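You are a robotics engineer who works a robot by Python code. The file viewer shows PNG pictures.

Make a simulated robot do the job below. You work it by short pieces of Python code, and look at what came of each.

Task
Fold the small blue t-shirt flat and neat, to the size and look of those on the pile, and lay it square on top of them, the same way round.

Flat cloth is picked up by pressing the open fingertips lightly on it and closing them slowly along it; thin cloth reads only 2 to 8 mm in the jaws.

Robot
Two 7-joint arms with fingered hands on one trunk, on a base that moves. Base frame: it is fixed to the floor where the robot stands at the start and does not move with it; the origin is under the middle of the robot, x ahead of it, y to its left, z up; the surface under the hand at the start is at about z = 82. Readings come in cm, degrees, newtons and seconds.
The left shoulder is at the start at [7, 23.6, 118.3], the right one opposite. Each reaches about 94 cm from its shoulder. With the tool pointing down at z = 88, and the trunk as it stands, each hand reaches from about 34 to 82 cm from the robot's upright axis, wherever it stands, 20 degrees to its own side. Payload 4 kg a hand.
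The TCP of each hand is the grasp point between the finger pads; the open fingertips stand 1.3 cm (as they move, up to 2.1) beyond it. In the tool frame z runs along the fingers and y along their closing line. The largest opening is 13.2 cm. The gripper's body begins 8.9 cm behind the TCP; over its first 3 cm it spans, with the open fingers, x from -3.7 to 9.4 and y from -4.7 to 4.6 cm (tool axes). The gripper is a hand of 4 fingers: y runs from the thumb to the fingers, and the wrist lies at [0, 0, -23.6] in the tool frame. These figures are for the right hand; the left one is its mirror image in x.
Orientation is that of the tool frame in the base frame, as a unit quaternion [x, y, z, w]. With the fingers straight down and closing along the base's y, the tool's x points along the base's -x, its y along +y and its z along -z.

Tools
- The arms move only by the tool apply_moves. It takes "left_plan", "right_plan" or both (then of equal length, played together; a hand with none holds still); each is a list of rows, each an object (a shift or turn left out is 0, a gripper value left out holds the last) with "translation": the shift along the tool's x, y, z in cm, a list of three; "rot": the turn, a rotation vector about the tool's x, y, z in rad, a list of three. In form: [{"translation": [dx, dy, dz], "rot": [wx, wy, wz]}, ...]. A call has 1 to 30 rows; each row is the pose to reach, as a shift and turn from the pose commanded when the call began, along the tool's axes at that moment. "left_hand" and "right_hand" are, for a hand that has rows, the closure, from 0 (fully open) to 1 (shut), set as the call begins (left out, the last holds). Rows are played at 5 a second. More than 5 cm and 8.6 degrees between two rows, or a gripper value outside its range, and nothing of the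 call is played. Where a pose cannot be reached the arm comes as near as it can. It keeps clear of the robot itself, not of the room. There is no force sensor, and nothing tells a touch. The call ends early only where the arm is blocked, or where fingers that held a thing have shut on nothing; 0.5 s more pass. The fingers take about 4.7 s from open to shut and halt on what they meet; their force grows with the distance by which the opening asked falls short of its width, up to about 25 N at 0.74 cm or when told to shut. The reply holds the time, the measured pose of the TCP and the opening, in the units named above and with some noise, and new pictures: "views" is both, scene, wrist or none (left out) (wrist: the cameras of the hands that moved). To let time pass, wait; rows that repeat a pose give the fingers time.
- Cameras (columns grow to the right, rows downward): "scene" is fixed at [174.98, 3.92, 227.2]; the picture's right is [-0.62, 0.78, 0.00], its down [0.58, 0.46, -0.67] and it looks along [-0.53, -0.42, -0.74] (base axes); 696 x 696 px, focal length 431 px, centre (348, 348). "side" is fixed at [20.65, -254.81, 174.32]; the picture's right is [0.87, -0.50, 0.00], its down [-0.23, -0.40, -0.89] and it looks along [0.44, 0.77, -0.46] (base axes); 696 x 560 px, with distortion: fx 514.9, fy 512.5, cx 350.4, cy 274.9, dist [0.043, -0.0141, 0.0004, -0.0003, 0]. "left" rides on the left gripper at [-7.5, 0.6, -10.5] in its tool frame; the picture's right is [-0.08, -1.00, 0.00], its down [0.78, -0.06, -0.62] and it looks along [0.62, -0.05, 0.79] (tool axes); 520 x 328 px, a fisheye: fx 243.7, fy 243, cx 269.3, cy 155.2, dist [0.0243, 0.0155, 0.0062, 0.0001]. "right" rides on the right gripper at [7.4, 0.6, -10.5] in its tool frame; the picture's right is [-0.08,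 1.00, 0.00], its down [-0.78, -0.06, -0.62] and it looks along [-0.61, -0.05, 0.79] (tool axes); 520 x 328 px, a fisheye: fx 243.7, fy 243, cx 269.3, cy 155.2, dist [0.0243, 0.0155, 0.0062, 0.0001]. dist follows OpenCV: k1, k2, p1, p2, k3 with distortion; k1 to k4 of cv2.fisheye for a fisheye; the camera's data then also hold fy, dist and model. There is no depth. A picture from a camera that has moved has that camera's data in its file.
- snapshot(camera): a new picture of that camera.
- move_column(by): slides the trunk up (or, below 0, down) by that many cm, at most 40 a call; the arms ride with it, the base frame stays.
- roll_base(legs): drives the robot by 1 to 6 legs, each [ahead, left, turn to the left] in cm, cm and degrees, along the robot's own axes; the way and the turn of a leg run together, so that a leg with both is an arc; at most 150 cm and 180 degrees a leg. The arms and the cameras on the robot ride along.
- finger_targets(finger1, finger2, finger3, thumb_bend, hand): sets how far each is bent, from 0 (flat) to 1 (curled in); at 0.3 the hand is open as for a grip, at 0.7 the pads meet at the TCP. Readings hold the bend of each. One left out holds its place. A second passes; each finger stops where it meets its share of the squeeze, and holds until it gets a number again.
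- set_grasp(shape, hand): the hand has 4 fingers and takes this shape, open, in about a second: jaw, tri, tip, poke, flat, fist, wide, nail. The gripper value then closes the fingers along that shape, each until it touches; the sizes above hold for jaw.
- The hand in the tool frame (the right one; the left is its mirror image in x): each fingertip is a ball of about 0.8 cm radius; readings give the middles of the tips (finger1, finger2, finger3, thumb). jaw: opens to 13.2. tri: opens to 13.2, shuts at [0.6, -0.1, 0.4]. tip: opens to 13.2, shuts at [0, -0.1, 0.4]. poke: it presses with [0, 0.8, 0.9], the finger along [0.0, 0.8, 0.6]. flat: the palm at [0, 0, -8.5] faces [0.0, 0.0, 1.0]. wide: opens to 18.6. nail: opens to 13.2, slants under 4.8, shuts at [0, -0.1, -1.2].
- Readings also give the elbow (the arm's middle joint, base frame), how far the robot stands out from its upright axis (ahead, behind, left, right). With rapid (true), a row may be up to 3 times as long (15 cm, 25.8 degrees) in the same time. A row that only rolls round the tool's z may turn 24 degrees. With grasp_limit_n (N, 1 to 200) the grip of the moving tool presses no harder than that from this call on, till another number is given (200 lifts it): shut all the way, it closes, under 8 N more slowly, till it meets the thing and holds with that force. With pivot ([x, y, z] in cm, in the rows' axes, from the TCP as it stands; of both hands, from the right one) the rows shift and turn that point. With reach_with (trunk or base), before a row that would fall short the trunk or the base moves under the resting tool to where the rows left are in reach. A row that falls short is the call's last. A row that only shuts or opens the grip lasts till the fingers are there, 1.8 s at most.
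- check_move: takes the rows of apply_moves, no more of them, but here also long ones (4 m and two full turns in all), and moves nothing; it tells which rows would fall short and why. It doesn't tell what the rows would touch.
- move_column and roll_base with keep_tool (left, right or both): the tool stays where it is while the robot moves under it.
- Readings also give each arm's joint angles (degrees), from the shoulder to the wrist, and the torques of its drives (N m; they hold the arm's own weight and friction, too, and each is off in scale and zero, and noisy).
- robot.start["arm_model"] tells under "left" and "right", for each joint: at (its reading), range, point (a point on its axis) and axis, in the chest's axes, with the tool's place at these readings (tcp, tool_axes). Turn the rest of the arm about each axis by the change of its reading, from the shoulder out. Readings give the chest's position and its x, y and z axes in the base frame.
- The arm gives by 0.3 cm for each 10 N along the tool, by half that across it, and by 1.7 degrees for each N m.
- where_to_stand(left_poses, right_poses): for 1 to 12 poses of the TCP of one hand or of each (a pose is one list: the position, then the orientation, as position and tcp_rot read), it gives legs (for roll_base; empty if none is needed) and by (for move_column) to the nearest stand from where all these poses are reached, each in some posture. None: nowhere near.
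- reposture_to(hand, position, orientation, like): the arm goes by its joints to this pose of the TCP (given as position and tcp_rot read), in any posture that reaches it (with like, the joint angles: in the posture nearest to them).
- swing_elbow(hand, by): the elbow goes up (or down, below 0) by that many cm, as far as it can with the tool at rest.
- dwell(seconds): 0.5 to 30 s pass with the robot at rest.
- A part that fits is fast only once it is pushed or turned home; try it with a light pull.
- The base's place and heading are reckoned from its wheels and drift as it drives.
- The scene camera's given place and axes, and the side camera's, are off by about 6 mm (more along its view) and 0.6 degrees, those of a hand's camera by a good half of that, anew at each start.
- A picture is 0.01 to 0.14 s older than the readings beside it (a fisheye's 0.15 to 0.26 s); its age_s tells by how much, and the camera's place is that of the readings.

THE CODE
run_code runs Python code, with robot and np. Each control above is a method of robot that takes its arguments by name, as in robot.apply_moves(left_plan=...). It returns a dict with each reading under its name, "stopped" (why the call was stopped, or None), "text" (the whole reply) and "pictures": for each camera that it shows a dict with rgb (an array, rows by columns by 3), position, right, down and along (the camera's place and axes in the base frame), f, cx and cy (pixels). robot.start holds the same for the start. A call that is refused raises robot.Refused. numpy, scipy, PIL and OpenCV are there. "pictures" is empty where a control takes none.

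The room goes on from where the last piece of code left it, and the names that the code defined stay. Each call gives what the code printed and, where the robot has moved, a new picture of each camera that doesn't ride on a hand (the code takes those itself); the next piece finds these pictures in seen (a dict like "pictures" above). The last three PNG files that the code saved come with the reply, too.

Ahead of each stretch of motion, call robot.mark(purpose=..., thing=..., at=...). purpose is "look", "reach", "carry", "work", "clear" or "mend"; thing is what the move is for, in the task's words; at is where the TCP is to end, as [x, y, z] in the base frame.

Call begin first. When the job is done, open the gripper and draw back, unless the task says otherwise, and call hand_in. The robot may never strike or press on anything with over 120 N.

Request:
begin()

```text
The code runs in /workdir/runs/start0.
t: 0.0
left_position: [36.19, 19.63, 106.37]
left_tcp_rot: [0.0, 1.0, -0.004, 0.004]
left_opening: 13.18
left_shape: jaw
left_bend: [0.3, 0.3, 0.3, 0.3]
left_fingertips: [[-2.38, 7.4, 0.43], [0.0, 7.41, 0.5], [2.26, 7.37, 0.47], [-0.05, -7.53, 0.43]]
left_joint angles: [148.3, 45.2, -115.7, 136.2, -73.1, 39.5, -92.1]
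left_joint torques: [9.92, -3.93, 6.53, -3.96, 0.11, -0.07, 0.21]
left_elbow: [22.1, 46.21, 140.1]
right_position: [45.93, -15.51, 104.66]
right_tcp_rot: [0.001, 1.0, 0.003, -0.001]
right_opening: 13.18
right_shape: jaw
right_bend: [0.3, 0.3, 0.3, 0.3]
right_fingertips: [[2.26, 7.41, 0.5], [-0.06, 7.31, 0.56], [-2.29, 7.44, 0.52], [-0.03, -7.48, 0.42]]
right_joint angles: [139.8, 31.3, -121.3, 116.4, -68.8, 35.9, 80.4]
right_joint torques: [21.04, -0.58, 4.86, -5.06, -0.33, -0.04, 0.1]
right_elbow: [28.3, -39.3, 141.0]
trunk travel left (down, up): [-66.2, 27.8]
robot x, y, heading: [-0.44, -0.01, -0.1]
stands out: [51.0, 29.0, 54.0, 47.0]
chest position: [0.32, 0.03, 118.3]
chest axes: [[1.0, 0.0, -0.0028], [0.0, 1.0, -0.0003], [0.0028, 0.0003, 1.0]]
at 0 s; pictures: scene, side
```

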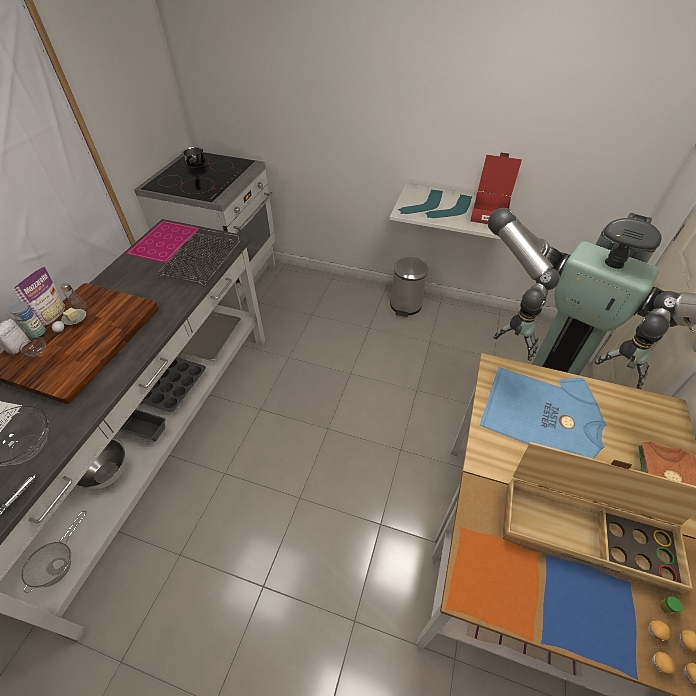

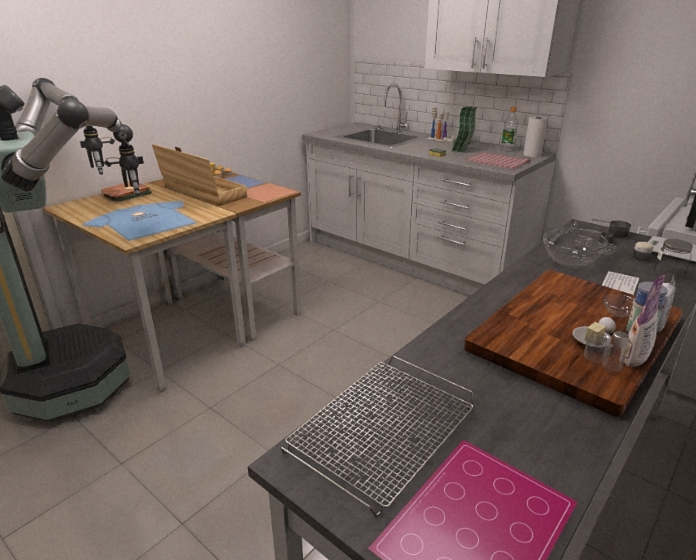

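```python
from PIL import Image
import cv2, json
print(robot.start.keys())
print(robot.start['arm_model'])
P={}
for c in ['scene','side','left','right']:
    r=robot.snapshot(camera=c)
    P[c]=r['pictures'][c]
    print(c,{k:v for k,v in P[c].items() if k!='rgb'})
def crop(p,box,s,name):
    im=Image.fromarray(p['rgb']).crop(box)
    im=im.resize((int(im.width*s),int(im.height*s)),Image.LANCZOS); im.save(name)
crop(P['scene'],(450,330,696,530),5,'a.png')
crop(P['left'],(0,0,520,328),2,'b.png')
crop(P['right'],(0,0,520,328),2,'c.png')
```

```text
dict_keys(['stopped', 'text', 't', 'left_position', 'left_tcp_rot', 'left_opening', 'left_shape', 'left_bend', 'left_fingertips', 'left_joint angles', 'left_joint torques', 'left_elbow', 'right_position', 'right_tcp_rot', 'right_opening', 'right_shape', 'right_bend', 'right_fingertips', 'right_joint angles', 'right_joint torques', 'right_elbow', 'trunk travel left (down, up)', 'robot x, y, heading', 'stands out', 'chest position', 'chest axes', 'pictures', 'arm_model'])
{'left': {'at': [148.34, 45.2, -115.75, 136.23, -73.14, 39.52, -92.08], 'range': [[-66.0, 170.0], [-23.0, 147.0], [-147.0, 147.0], [2.0, 144.0], [-84.0, 84.0], [-115.0, 115.0], [-172.0, 172.0]], 'point': [[6.66, 16.19, 0.05], [6.66, 23.52, 0.05], [10.5, 30.91, 6.32], [21.66, 46.17, 21.93], [30.26, 19.61, 17.96], [35.32, 19.75, 11.96], [35.39, 19.71, 6.46]], 'axis': [[0.0, -1.0, -0.0003], [-0.8527, -0.0002, 0.5224], [-0.3681, -0.7094, -0.601], [0.607, 0.3063, -0.7333], [-0.7632, -0.0323, -0.6453], [-0.0357, 0.9993, -0.0078], [-0.0121, 0.0074, 0.9999]], 'slides': [False, False, False, False, False, False, False], 'tcp': [35.61, 19.57, -11.67], 'tool_axes': [[-0.9999, 0.0005, -0.0121], [0.0006, 1.0, -0.0074], [0.0121, -0.0074, -0.9999]]}, 'right': {'at': [139.83, 31.28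, -121.31, 116.44, -68.82, 35.9, 80.39], 'range': [[-66.0, 170.0], [-23.0, 147.0], [-147.0, 147.0], [2.0, 144.0], [-84.0, 84.0], [-115.0, 115.0], [-172.0, 172.0]], 'point': [[6.66, -16.26, 0.04], [6.66, -23.59, 0.04], [12.39, -29.0, 6.86], [27.89, -39.34, 22.79], [40.68, -14.98, 16.63], [45.24, -15.72, 10.28], [45.26, -15.69, 4.78]], 'axis': [[0.0, -1.0, -0.0003], [0.766, 0.0002, -0.6429], [0.5494, -0.5194, 0.6545], [-0.481, 0.4439, 0.7561], [0.7962, -0.14, 0.5887], [0.1686, 0.9857, 0.0064], [0.004, 0.0058, -1.0]], 'slides': [False, False, False, False, False, False, False], 'tcp': [45.33, -15.58, -13.35], 'tool_axes': [[-1.0, 0.0018, -0.004], [0.0017, 1.0, 0.0058], [0.004, 0.0058, -1.0]]}}
scene {'position': array([174.98,   3.92, 227.2 ]), 'right': array([-0.62  ,  0.7846,  0.    ]), 'down': array([ 0.5814,  0.4594, -0.6715]), 'along': array([-0.5269, -0.4163, -0.741 ]), 'f': 430.8, 'cx': 348.0, 'cy': 348.0, 'age_s': 0.036}
side {'position': array([  20.65, -254.81,  174.32]), 'right': array([ 0.8678, -0.497 ,  0.    ]), 'down': array([-0.228 , -0.3982, -0.8885]), 'along': array([ 0.4416,  0.771 , -0.4589]), 'f': 514.9, 'cx': 350.4, 'cy': 274.9, 'fy': 512.5, 'dist': array([ 0.043 , -0.0141,  0.0004, -0.0003,  0.    ]), 'model': 'radial', 'age_s': 0.052}
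left {'position': array([ 43.58,  20.39, 116.99]), 'right': array([ 0.0773, -0.997 ,  0.0066]), 'down': array([-0.7882, -0.057 ,  0.6127]), 'along': array([-0.6105, -0.0525, -0.7903]), 'f': 243.7, 'cx': 269.3, 'cy': 155.2, 'fy': 243.0, 'dist': array([0.0243, 0.0155, 0.0062, 0.0001]), 'model': 'fisheye', 'age_s': 0.206}
right {'position': array([ 38.57, -14.92, 115.06]), 'right': array([0.0791, 0.9968, 0.0068]), 'down': array([ 0.7862, -0.0666,  0.6144]), 'along': array([ 0.6129, -0.0434, -0.7889]), 'f': 243.7, 'cx': 269.3, 'cy': 155.2, 'fy': 243.0, 'dist': array([0.0243, 0.0155, 0.0062, 0.0001]), 'model': 'fisheye', 'age_s': 0.203}
at 0 s; pictures: a.png, b.png, c.png
```

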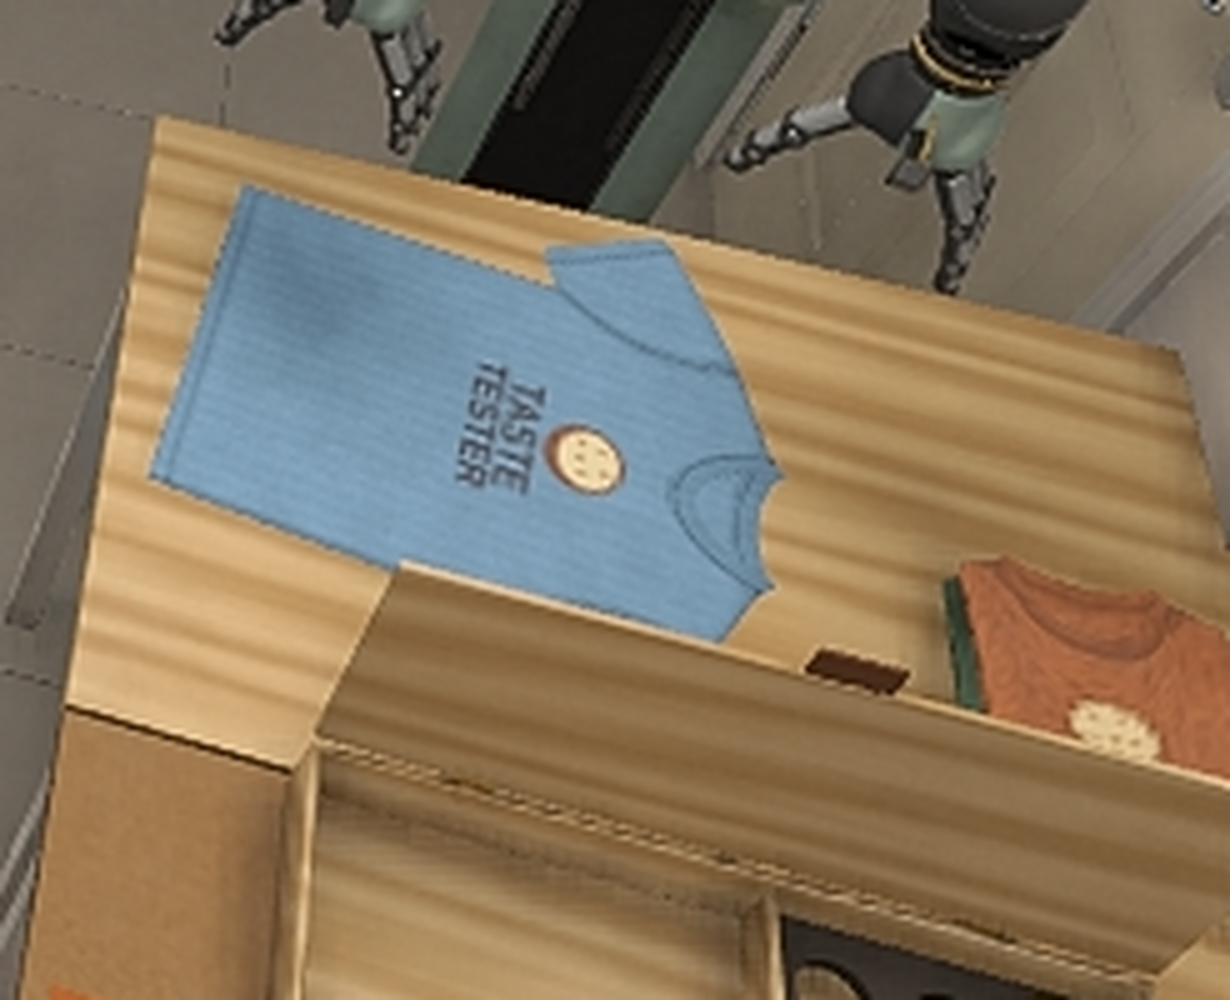

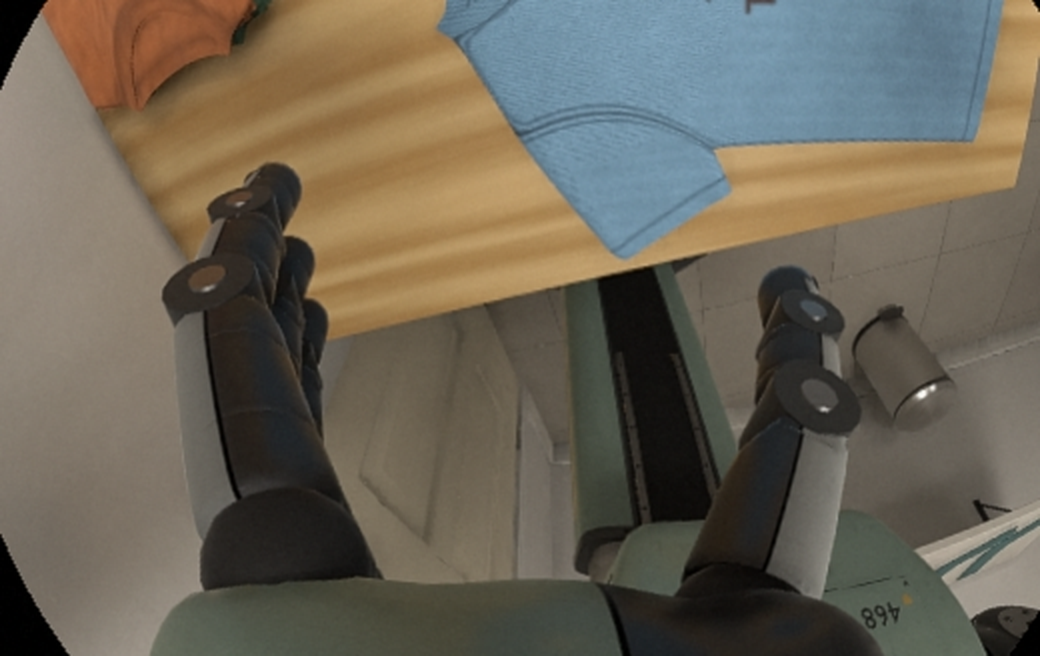

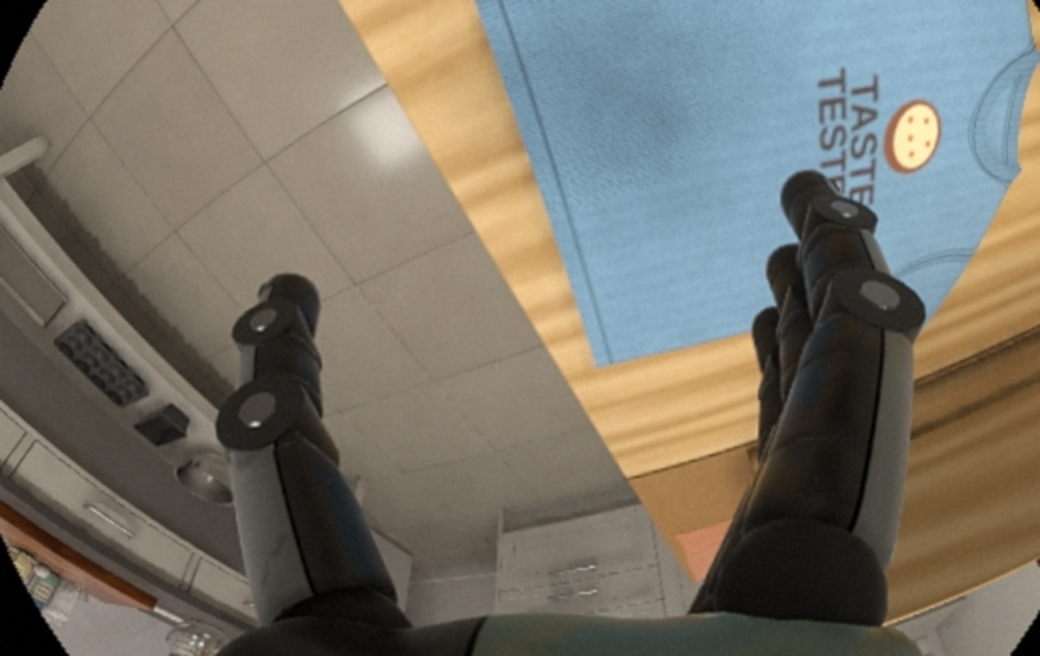

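```python
def project(p,X):
    X=np.asarray(X,float); d=X-p['position']
    x=d@p['right']; y=d@p['down']; z=d@p['along']
    f=p['f']; fy=p.get('fy',f); m=p.get('model')
    if m=='fisheye':
        r=np.hypot(x,y); th=np.arctan2(r,z); k=p['dist']
        td=th*(1+k[0]*th**2+k[1]*th**4+k[2]*th**6+k[3]*th**8)
        s=td/np.maximum(r,1e-9); u=x*s; v=y*s
    else:
        u=x/z; v=y/z
        if m=='radial':
            k1,k2,p1,p2,k3=p['dist']; r2=u*u+v*v; g=1+k1*r2+k2*r2**2+k3*r2**3
            u,v=u*g+2*p1*u*v+p2*(r2+2*u*u), v*g+p1*(r2+2*v*v)+2*p2*u*v
    return np.stack([f*u+p['cx'],fy*v+p['cy']],-1)
def ray(p,u,v):
    f=p['f']; fy=p.get('fy',f); m=p.get('model')
    a=(u-p['cx'])/f; b=(v-p['cy'])/fy
    if m=='fisheye':
        td=np.hypot(a,b); th=td; k=p['dist']
        for i in range(30):
            th=td/(1+k[0]*th**2+k[1]*th**4+k[2]*th**6+k[3]*th**8)
        d=np.array([a/td*np.sin(th),b/td*np.sin(th),np.cos(th)])
    else:
        if m=='radial':
            K=np.array([[f,0,p['cx']],[0,fy,p['cy']],[0,0,1]])
            a,b=cv2.undistortPoints(np.array([[[u,v]]],float),K,np.array(p['dist']))[0,0]
        d=np.array([a,b,1.])
    d=d[0]*p['right']+d[1]*p['down']+d[2]*p['along']
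    return d/np.linalg.norm(d)
def hit(p,u,v,z):
    d=ray(p,u,v); return p['position']+d*(z-p['position'][2])/d[2]
def tri(obs):
    A=np.zeros((3,3));b=np.zeros(3)
    for p,u,v in obs:
        d=ray(p,u,v);M=np.eye(3)-np.outer(d,d);A+=M;b+=M@p['position']
    X=np.linalg.solve(A,b)
    return X,[np.round(project(p,X)-[u,v],1) for p,u,v in obs]
def ortho(p,z,xr=(15,95),yr=(-30,80),s=10,name=None,grid=5):
    # picture: up = +x, left = +y
    xs=xr[1]-(np.arange(int((xr[1]-xr[0])*s))+.5)/s; ys=yr[1]-(np.arange(int((yr[1]-yr[0])*s))+.5)/s
    Y,X=np.meshgrid(ys,xs); W=np.stack([X,Y,np.full_like(X,z)],-1)
    uv=project(p,W).astype(np.float32)
    im=cv2.remap(np.ascontiguousarray(p['rgb']),uv[...,0],uv[...,1],cv2.INTER_CUBIC)
    if grid:
        ov=im.copy()
        for x in range(int(np.ceil(xr[0]/grid)*grid),int(xr[1])+1,grid):
            r=int((xr[1]-x)*s); cv2.line(ov,(0,r),(im.shape[1],r),(255,255,255),1)
        for y in range(int(np.ceil(yr[0]/grid)*grid),int(yr[1])+1,grid):
            c=int((yr[1]-y)*s); cv2.line(ov,(c,0),(c,im.shape[0]),(255,255,255),1)
        im=cv2.addWeighted(im,.75,ov,.25,0)
        for x in range(int(np.ceil(xr[0]/grid)*grid),int(xr[1])+1,grid):
            cv2.putText(im,str(x),(2,int((xr[1]-x)*s)+4),0,.4,(255,255,0),1)
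        for y in range(int(np.ceil(yr[0]/grid)*grid),int(yr[1])+1,grid):
            cv2.putText(im,str(y),(int((yr[1]-y)*s)-8,12),0,.4,(255,255,0),1)
    if name: Image.fromarray(im).save(name)
    return im
ortho(P['scene'],82,name='a.png');ortho(P['left'],82,name='b.png');
crop(P['side'],(30,130,260,270),5,'c.png')
```

```text
at 0 s; pictures: a.png, b.png, c.png
```

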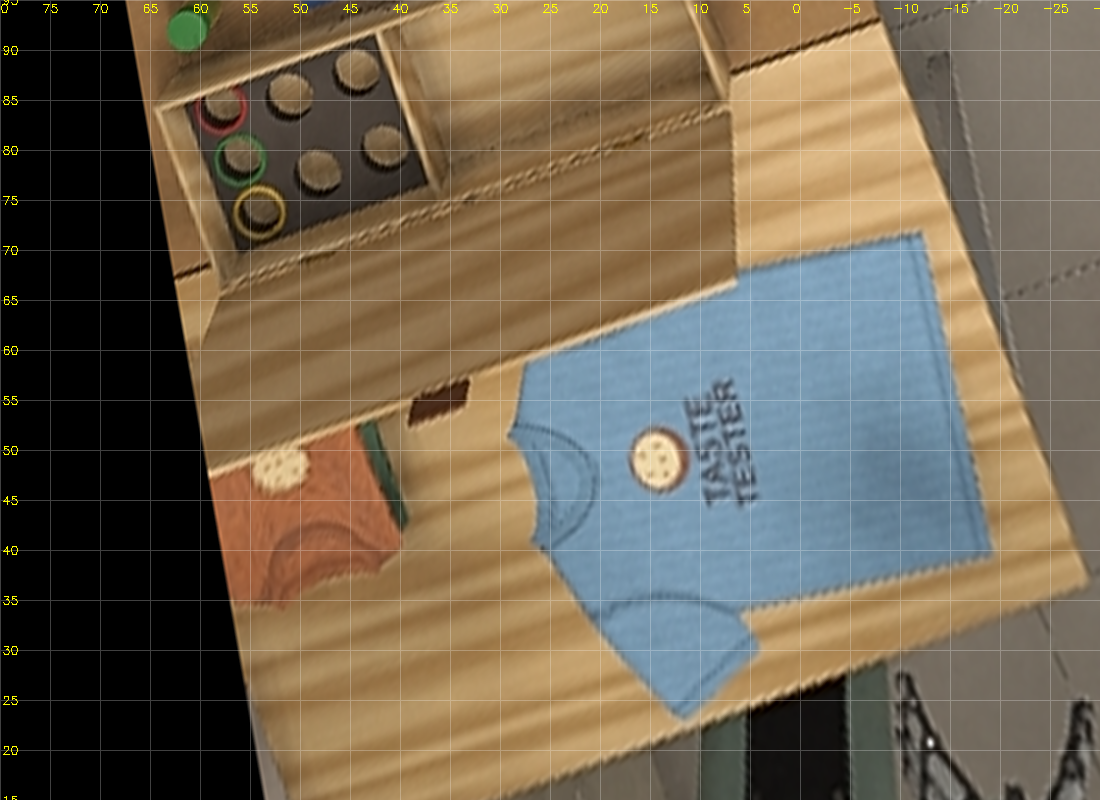

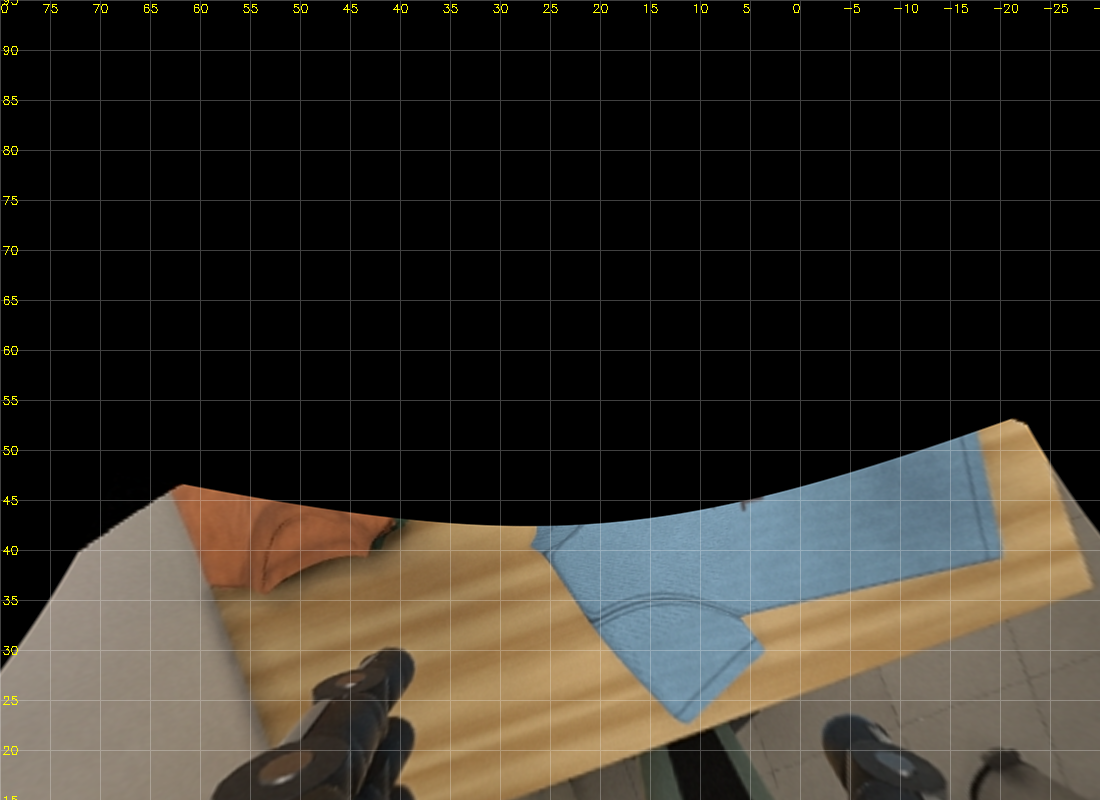

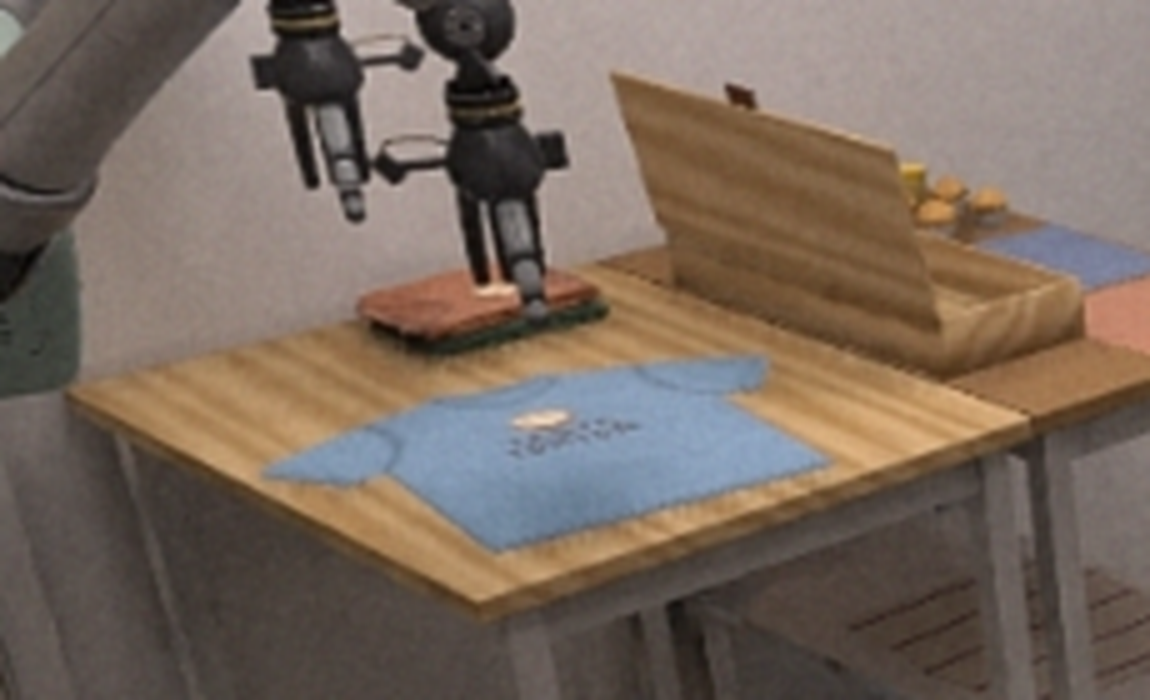

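```python
def avg(c,n=8):
    L=[robot.snapshot(camera=c)['pictures'][c] for i in range(n)]
    p=dict(L[-1]); p['rgb']=np.mean([l['rgb'].astype(float) for l in L],0).round().astype(np.uint8); return p
S0=avg('scene');D0=avg('side',12)
ortho(D0,82,name='a.png');ortho(P['right'],82,name='b.png');
crop(D0,(90,165,170,215),14,'c.png')
```

```text
at 0 s; pictures: a.png, b.png, c.png
```

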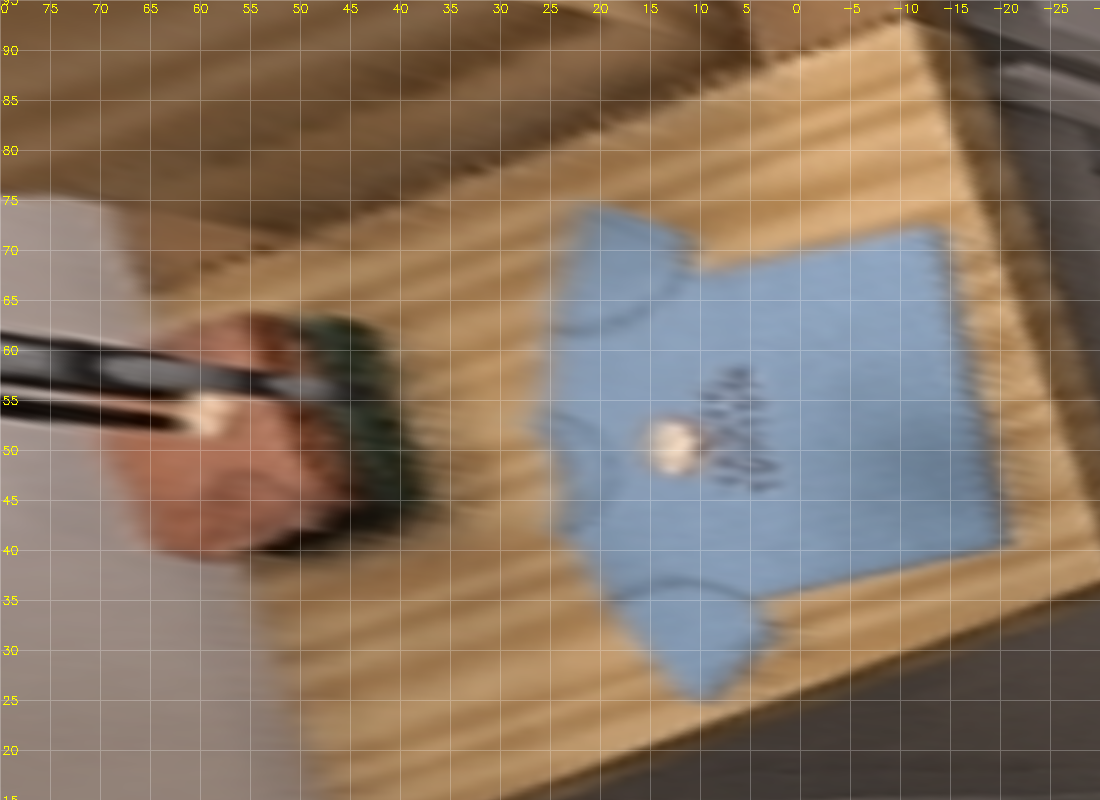

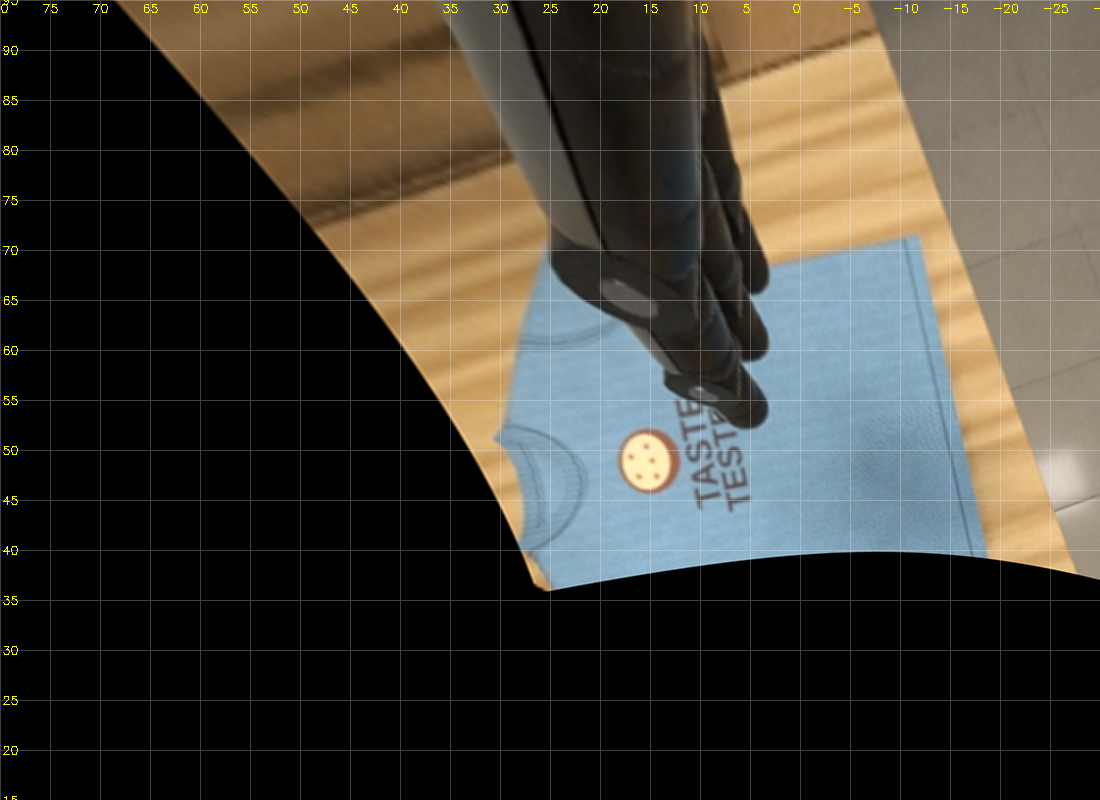

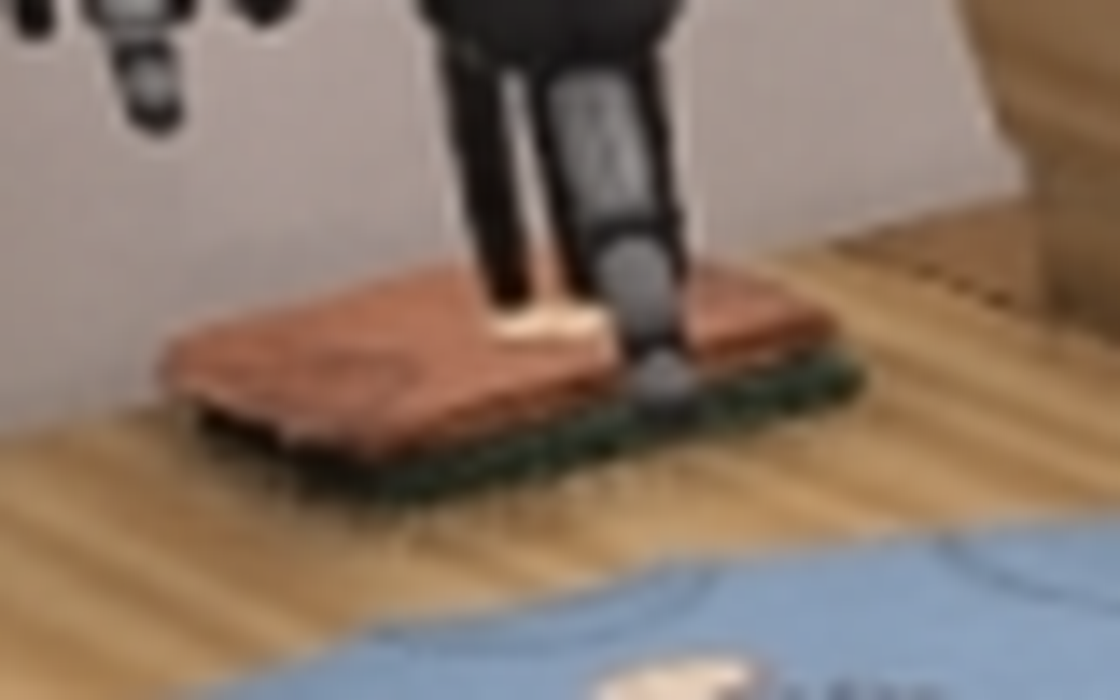

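```python
L0=avg('left',4);R0=avg('right',4)
np.set_printoptions(precision=2,suppress=True,linewidth=150)
print('lid corner',tri([(S0,529.6,442.6),(D0,208.6,159.6)]))
print('lid hinge',tri([(S0,513,477.5),(D0,218,196)]))
print('latch',tri([(S0,621.5,462),(D0,177.5,147.5)]))
print('table corner',tri([(S0,481.2,353),(D0,126,250),(L0,507,93)]))
print('hem near',tri([(S0,498.3,366.5),(D0,129,239.7),(L0,488,70.5)]))
print('hem far',tri([(S0,479.5,425),(D0,196,222),(R0,298,183)]))
print('sleeve tip',tri([(S0,582.5,377.5),(D0,82,224),(L0,312,130)]))
print('print',tri([(S0,566.5,421.5),(D0,138,213.3),(R0,456,68)]))
crop(D0,(0,180,348,430),3.5,'a.png')
crop(S0,(520,120,696,450),3.5,'b.png')
crop(L0,(0,0,260,200),4,'c.png')
```

```text
lid corner (array([ 86.57,   5.69, 106.91]), [array([-2.2,  1.7]), array([-1.6, -0.9])])
lid hinge (array([88.83,  6.73, 87.18]), [array([-3.1,  2.2]), array([-2.3, -1.1])])
latch (array([ 77.38,  29.73, 109.05]), [array([-2.2,  1.7]), array([-1.3, -0.9])])
table corner (array([ 36.99, -29.24,  81.62]), [array([-1.3,  0.1]), array([-2.9, -0.9]), array([-0.2, -4.1])])
hem near (array([ 40.01, -19.73,  82.23]), [array([-1.4, -0.2]), array([-2.3, -0.8]), array([-1. , -4.3])])
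hem far (array([ 72.1 , -12.01,  81.63]), [array([-0.5,  1.2]), array([-1.3, -0.2]), array([-1.2,  1.2])])
sleeve tip (array([23.79, 11.43, 82.39]), [array([-1. ,  0.5]), array([-2.8, -1.2]), array([ 0.5, -5.3])])
print (array([49.49, 14.33, 81.97]), [array([0.1, 1.1]), array([-2.4, -0.7]), array([-4.2,  3.5])])
at 0 s; pictures: a.png, b.png, c.png
```

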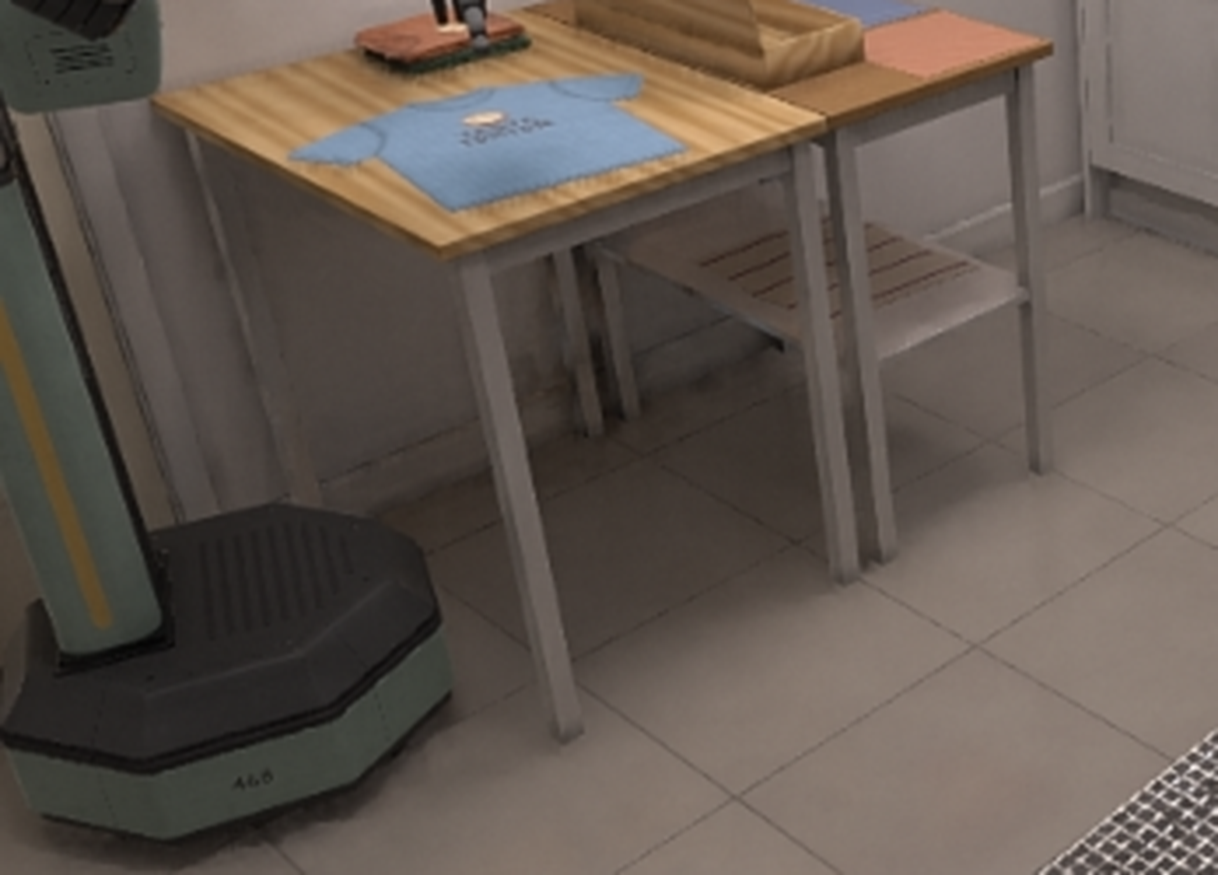

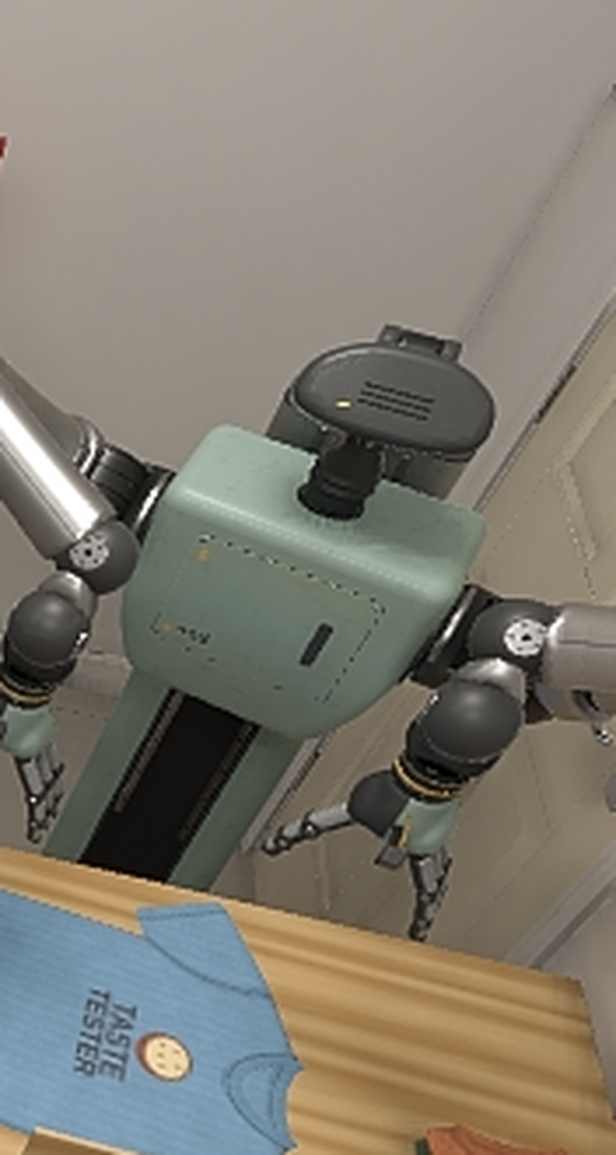

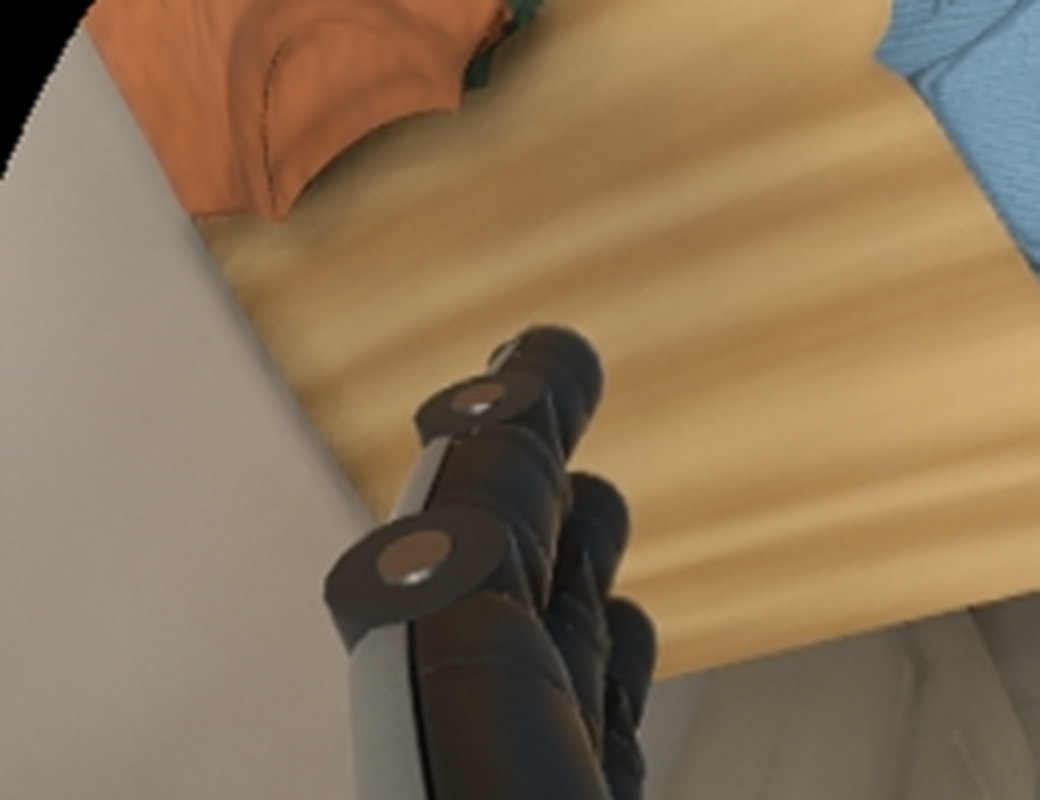

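```python
from scipy.spatial.transform import Rotation as Rot
from scipy.optimize import least_squares
TH=np.radians(19.7); V=np.array([np.cos(TH),np.sin(TH),0]); U=np.array([-np.sin(TH),np.cos(TH),0])
def vu(X): X=np.asarray(X); return np.array([X@V,X@U,X[2]])
for nm,(a,b) in {'base1':(1080,216),'base2':(660,398),'base3':(450,478),'legFL':(594,434),'legNR':(566,738),'legFR':(846,582)}.items():
    print(nm,vu(hit(D0,a/3.5,b/3.5+180,0)))
print('table NL',vu(hit(S0,520+579/3.5,120+979/3.5,82)),vu(hit(D0,152/3.5,180+100/3.5,82)))
print('table NR',vu(hit(S0,481.2,353,82)),'FR',vu(hit(S0,463,470.5,82)))
print('left edge',vu(hit(L0,195/4,225/4,82)),vu(hit(L0,365/4,510/4,82)),vu(hit(S0,520+610/3.5,120+1105/3.5,82)))
print('elbow',vu([22.1,46.21,140.1]))
print('lid',vu([86.57,5.69,106.9]),vu([88.83,6.73,87.2]),vu([77.38,29.73,109]))
for nm,(a,b) in {'shoulderL':(195,217),'neckL':(280,222),'neckR':(458,108),'shR':(512,25)}.items():
    print(nm,[vu(hit(L0,a/4,b/4,z)) for z in (86,87)])
crop(S0,(620,425,696,500),14,'a.png')
im=D0['rgb'].astype(float); im=np.clip(im*2.2,0,255).astype(np.uint8)
crop({'rgb':im},(60,210,330,350),4.5,'b.png')
```

```text
base1 [213.88  38.93   0.  ]
base2 [96.64 38.42 -0.  ]
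base3 [55.12 41.64  0.  ]
legFL [80.56 35.87  0.  ]
legNR [ 29.2  -38.57   0.  ]
legFR [ 80.4  -38.59   0.  ]
table NL [24.3  43.03 82.  ] [24.01 37.06 82.  ]
table NR [ 25.1 -39.5  82. ] FR [ 84.74 -38.79  82.  ]
left edge [53.59 43.19 82.  ] [37.68 43.24 82.  ] [41.99 43.23 82.  ]
elbow [ 36.38  36.06 140.1 ]
lid [ 83.42 -23.83 106.9 ] [ 85.9  -23.61  87.2 ] [ 82.87   1.91 109.  ]
shoulderL [array([53.2 , 38.54, 86.  ]), array([53.03, 37.44, 87.  ])]
neckL [array([51.04, 34.48, 86.  ]), array([50.94, 33.51, 87.  ])]
neckR [array([51.14, 24.82, 86.  ]), array([51.04, 24.16, 87.  ])]
shR [array([52.73, 21.64, 86.  ]), array([52.57, 21.09, 87.  ])]
at 0 s; pictures: a.png, b.png
```

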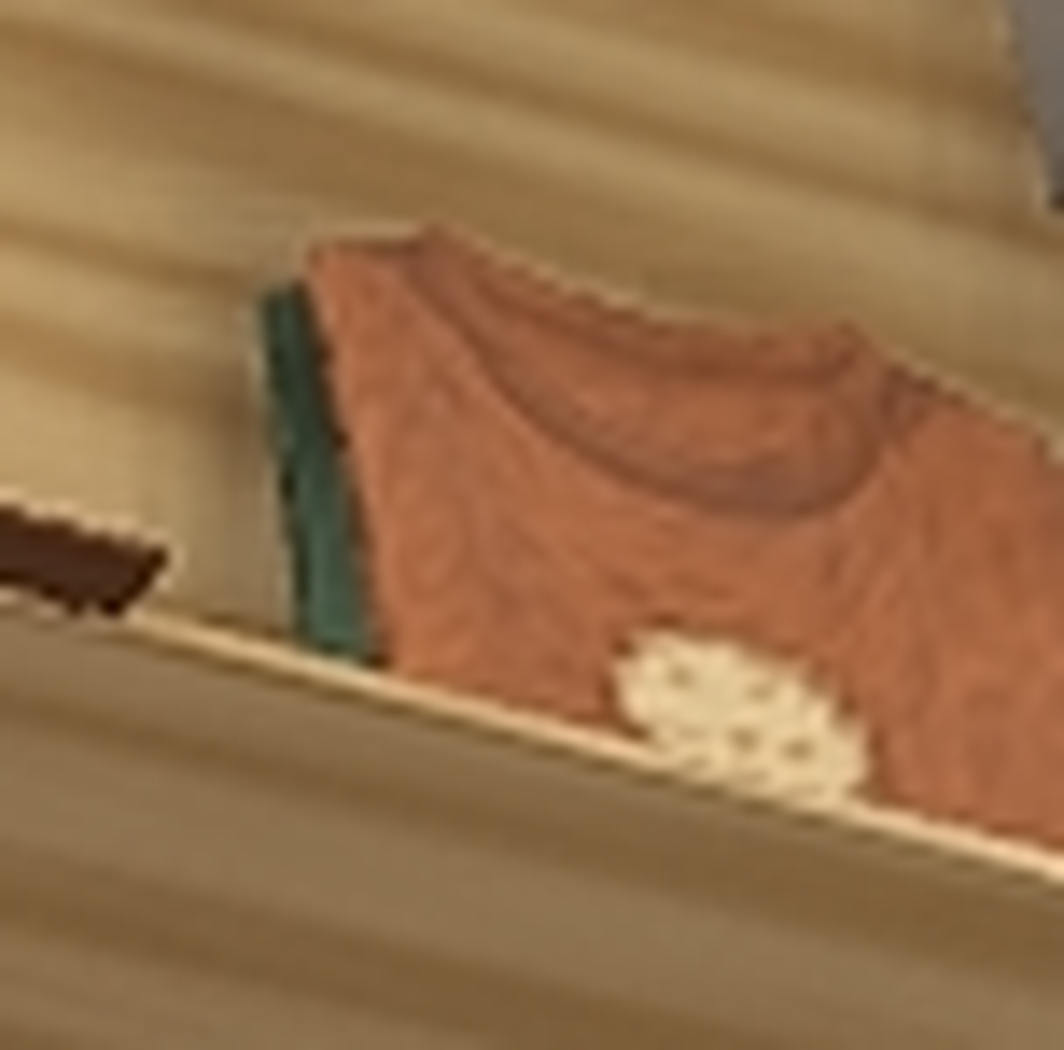

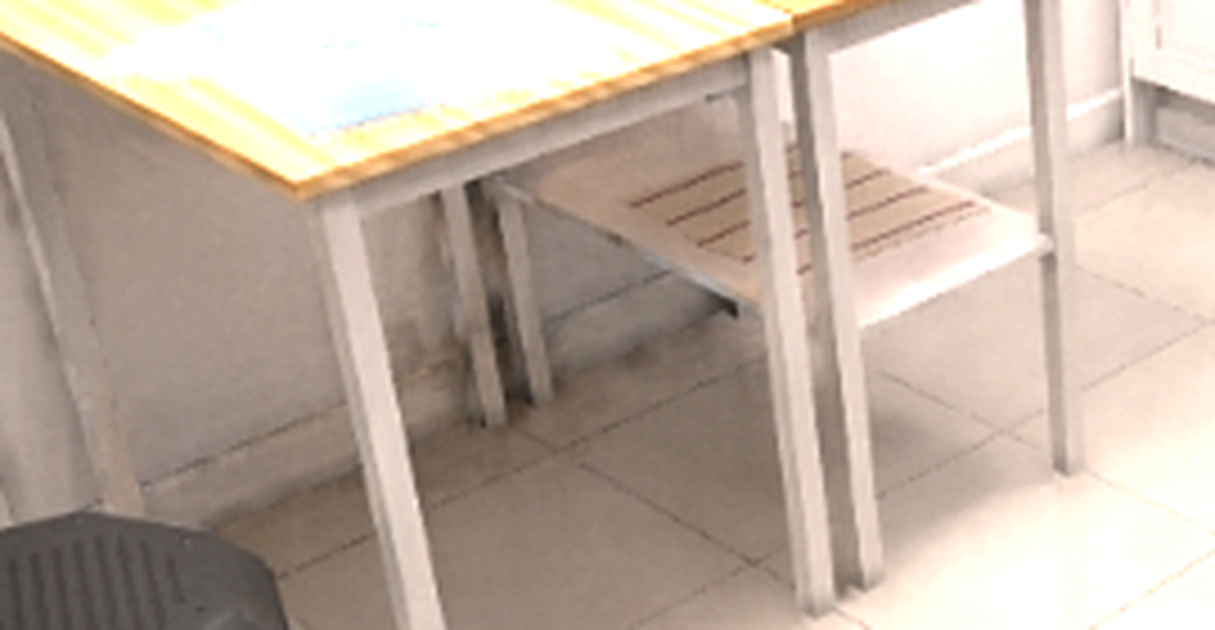

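```python
def cropg(p,box,s,name,step=10,gain=1):
    a=np.clip(p['rgb'].astype(float)*gain,0,255).astype(np.uint8)
    M=np.array([[s,0,-box[0]*s],[0,s,-box[1]*s]],float)
    im=cv2.warpAffine(a,M,(int((box[2]-box[0])*s),int((box[3]-box[1])*s)),flags=cv2.INTER_CUBIC)
    for x in range(int(np.ceil(box[0]/step)*step),box[2],step):
        cv2.line(im,(int((x-box[0])*s),0),(int((x-box[0])*s),6),(255,255,0),1); cv2.putText(im,str(x),(int((x-box[0])*s)-10,18),0,.35,(255,255,0),1)
    for y in range(int(np.ceil(box[1]/step)*step),box[3],step):
        cv2.line(im,(0,int((y-box[1])*s)),(6,int((y-box[1])*s)),(255,255,0),1); cv2.putText(im,str(y),(8,int((y-box[1])*s)+4),0,.35,(255,255,0),1)
    Image.fromarray(im).save(name)
cropg(S0,(455,345,696,485),5,'a.png')
cropg(D0,(40,175,245,260),6,'b.png')
cropg(R0,(230,0,520,250),4,'c.png')
```

```text
at 0 s; pictures: a.png, b.png, c.png
```

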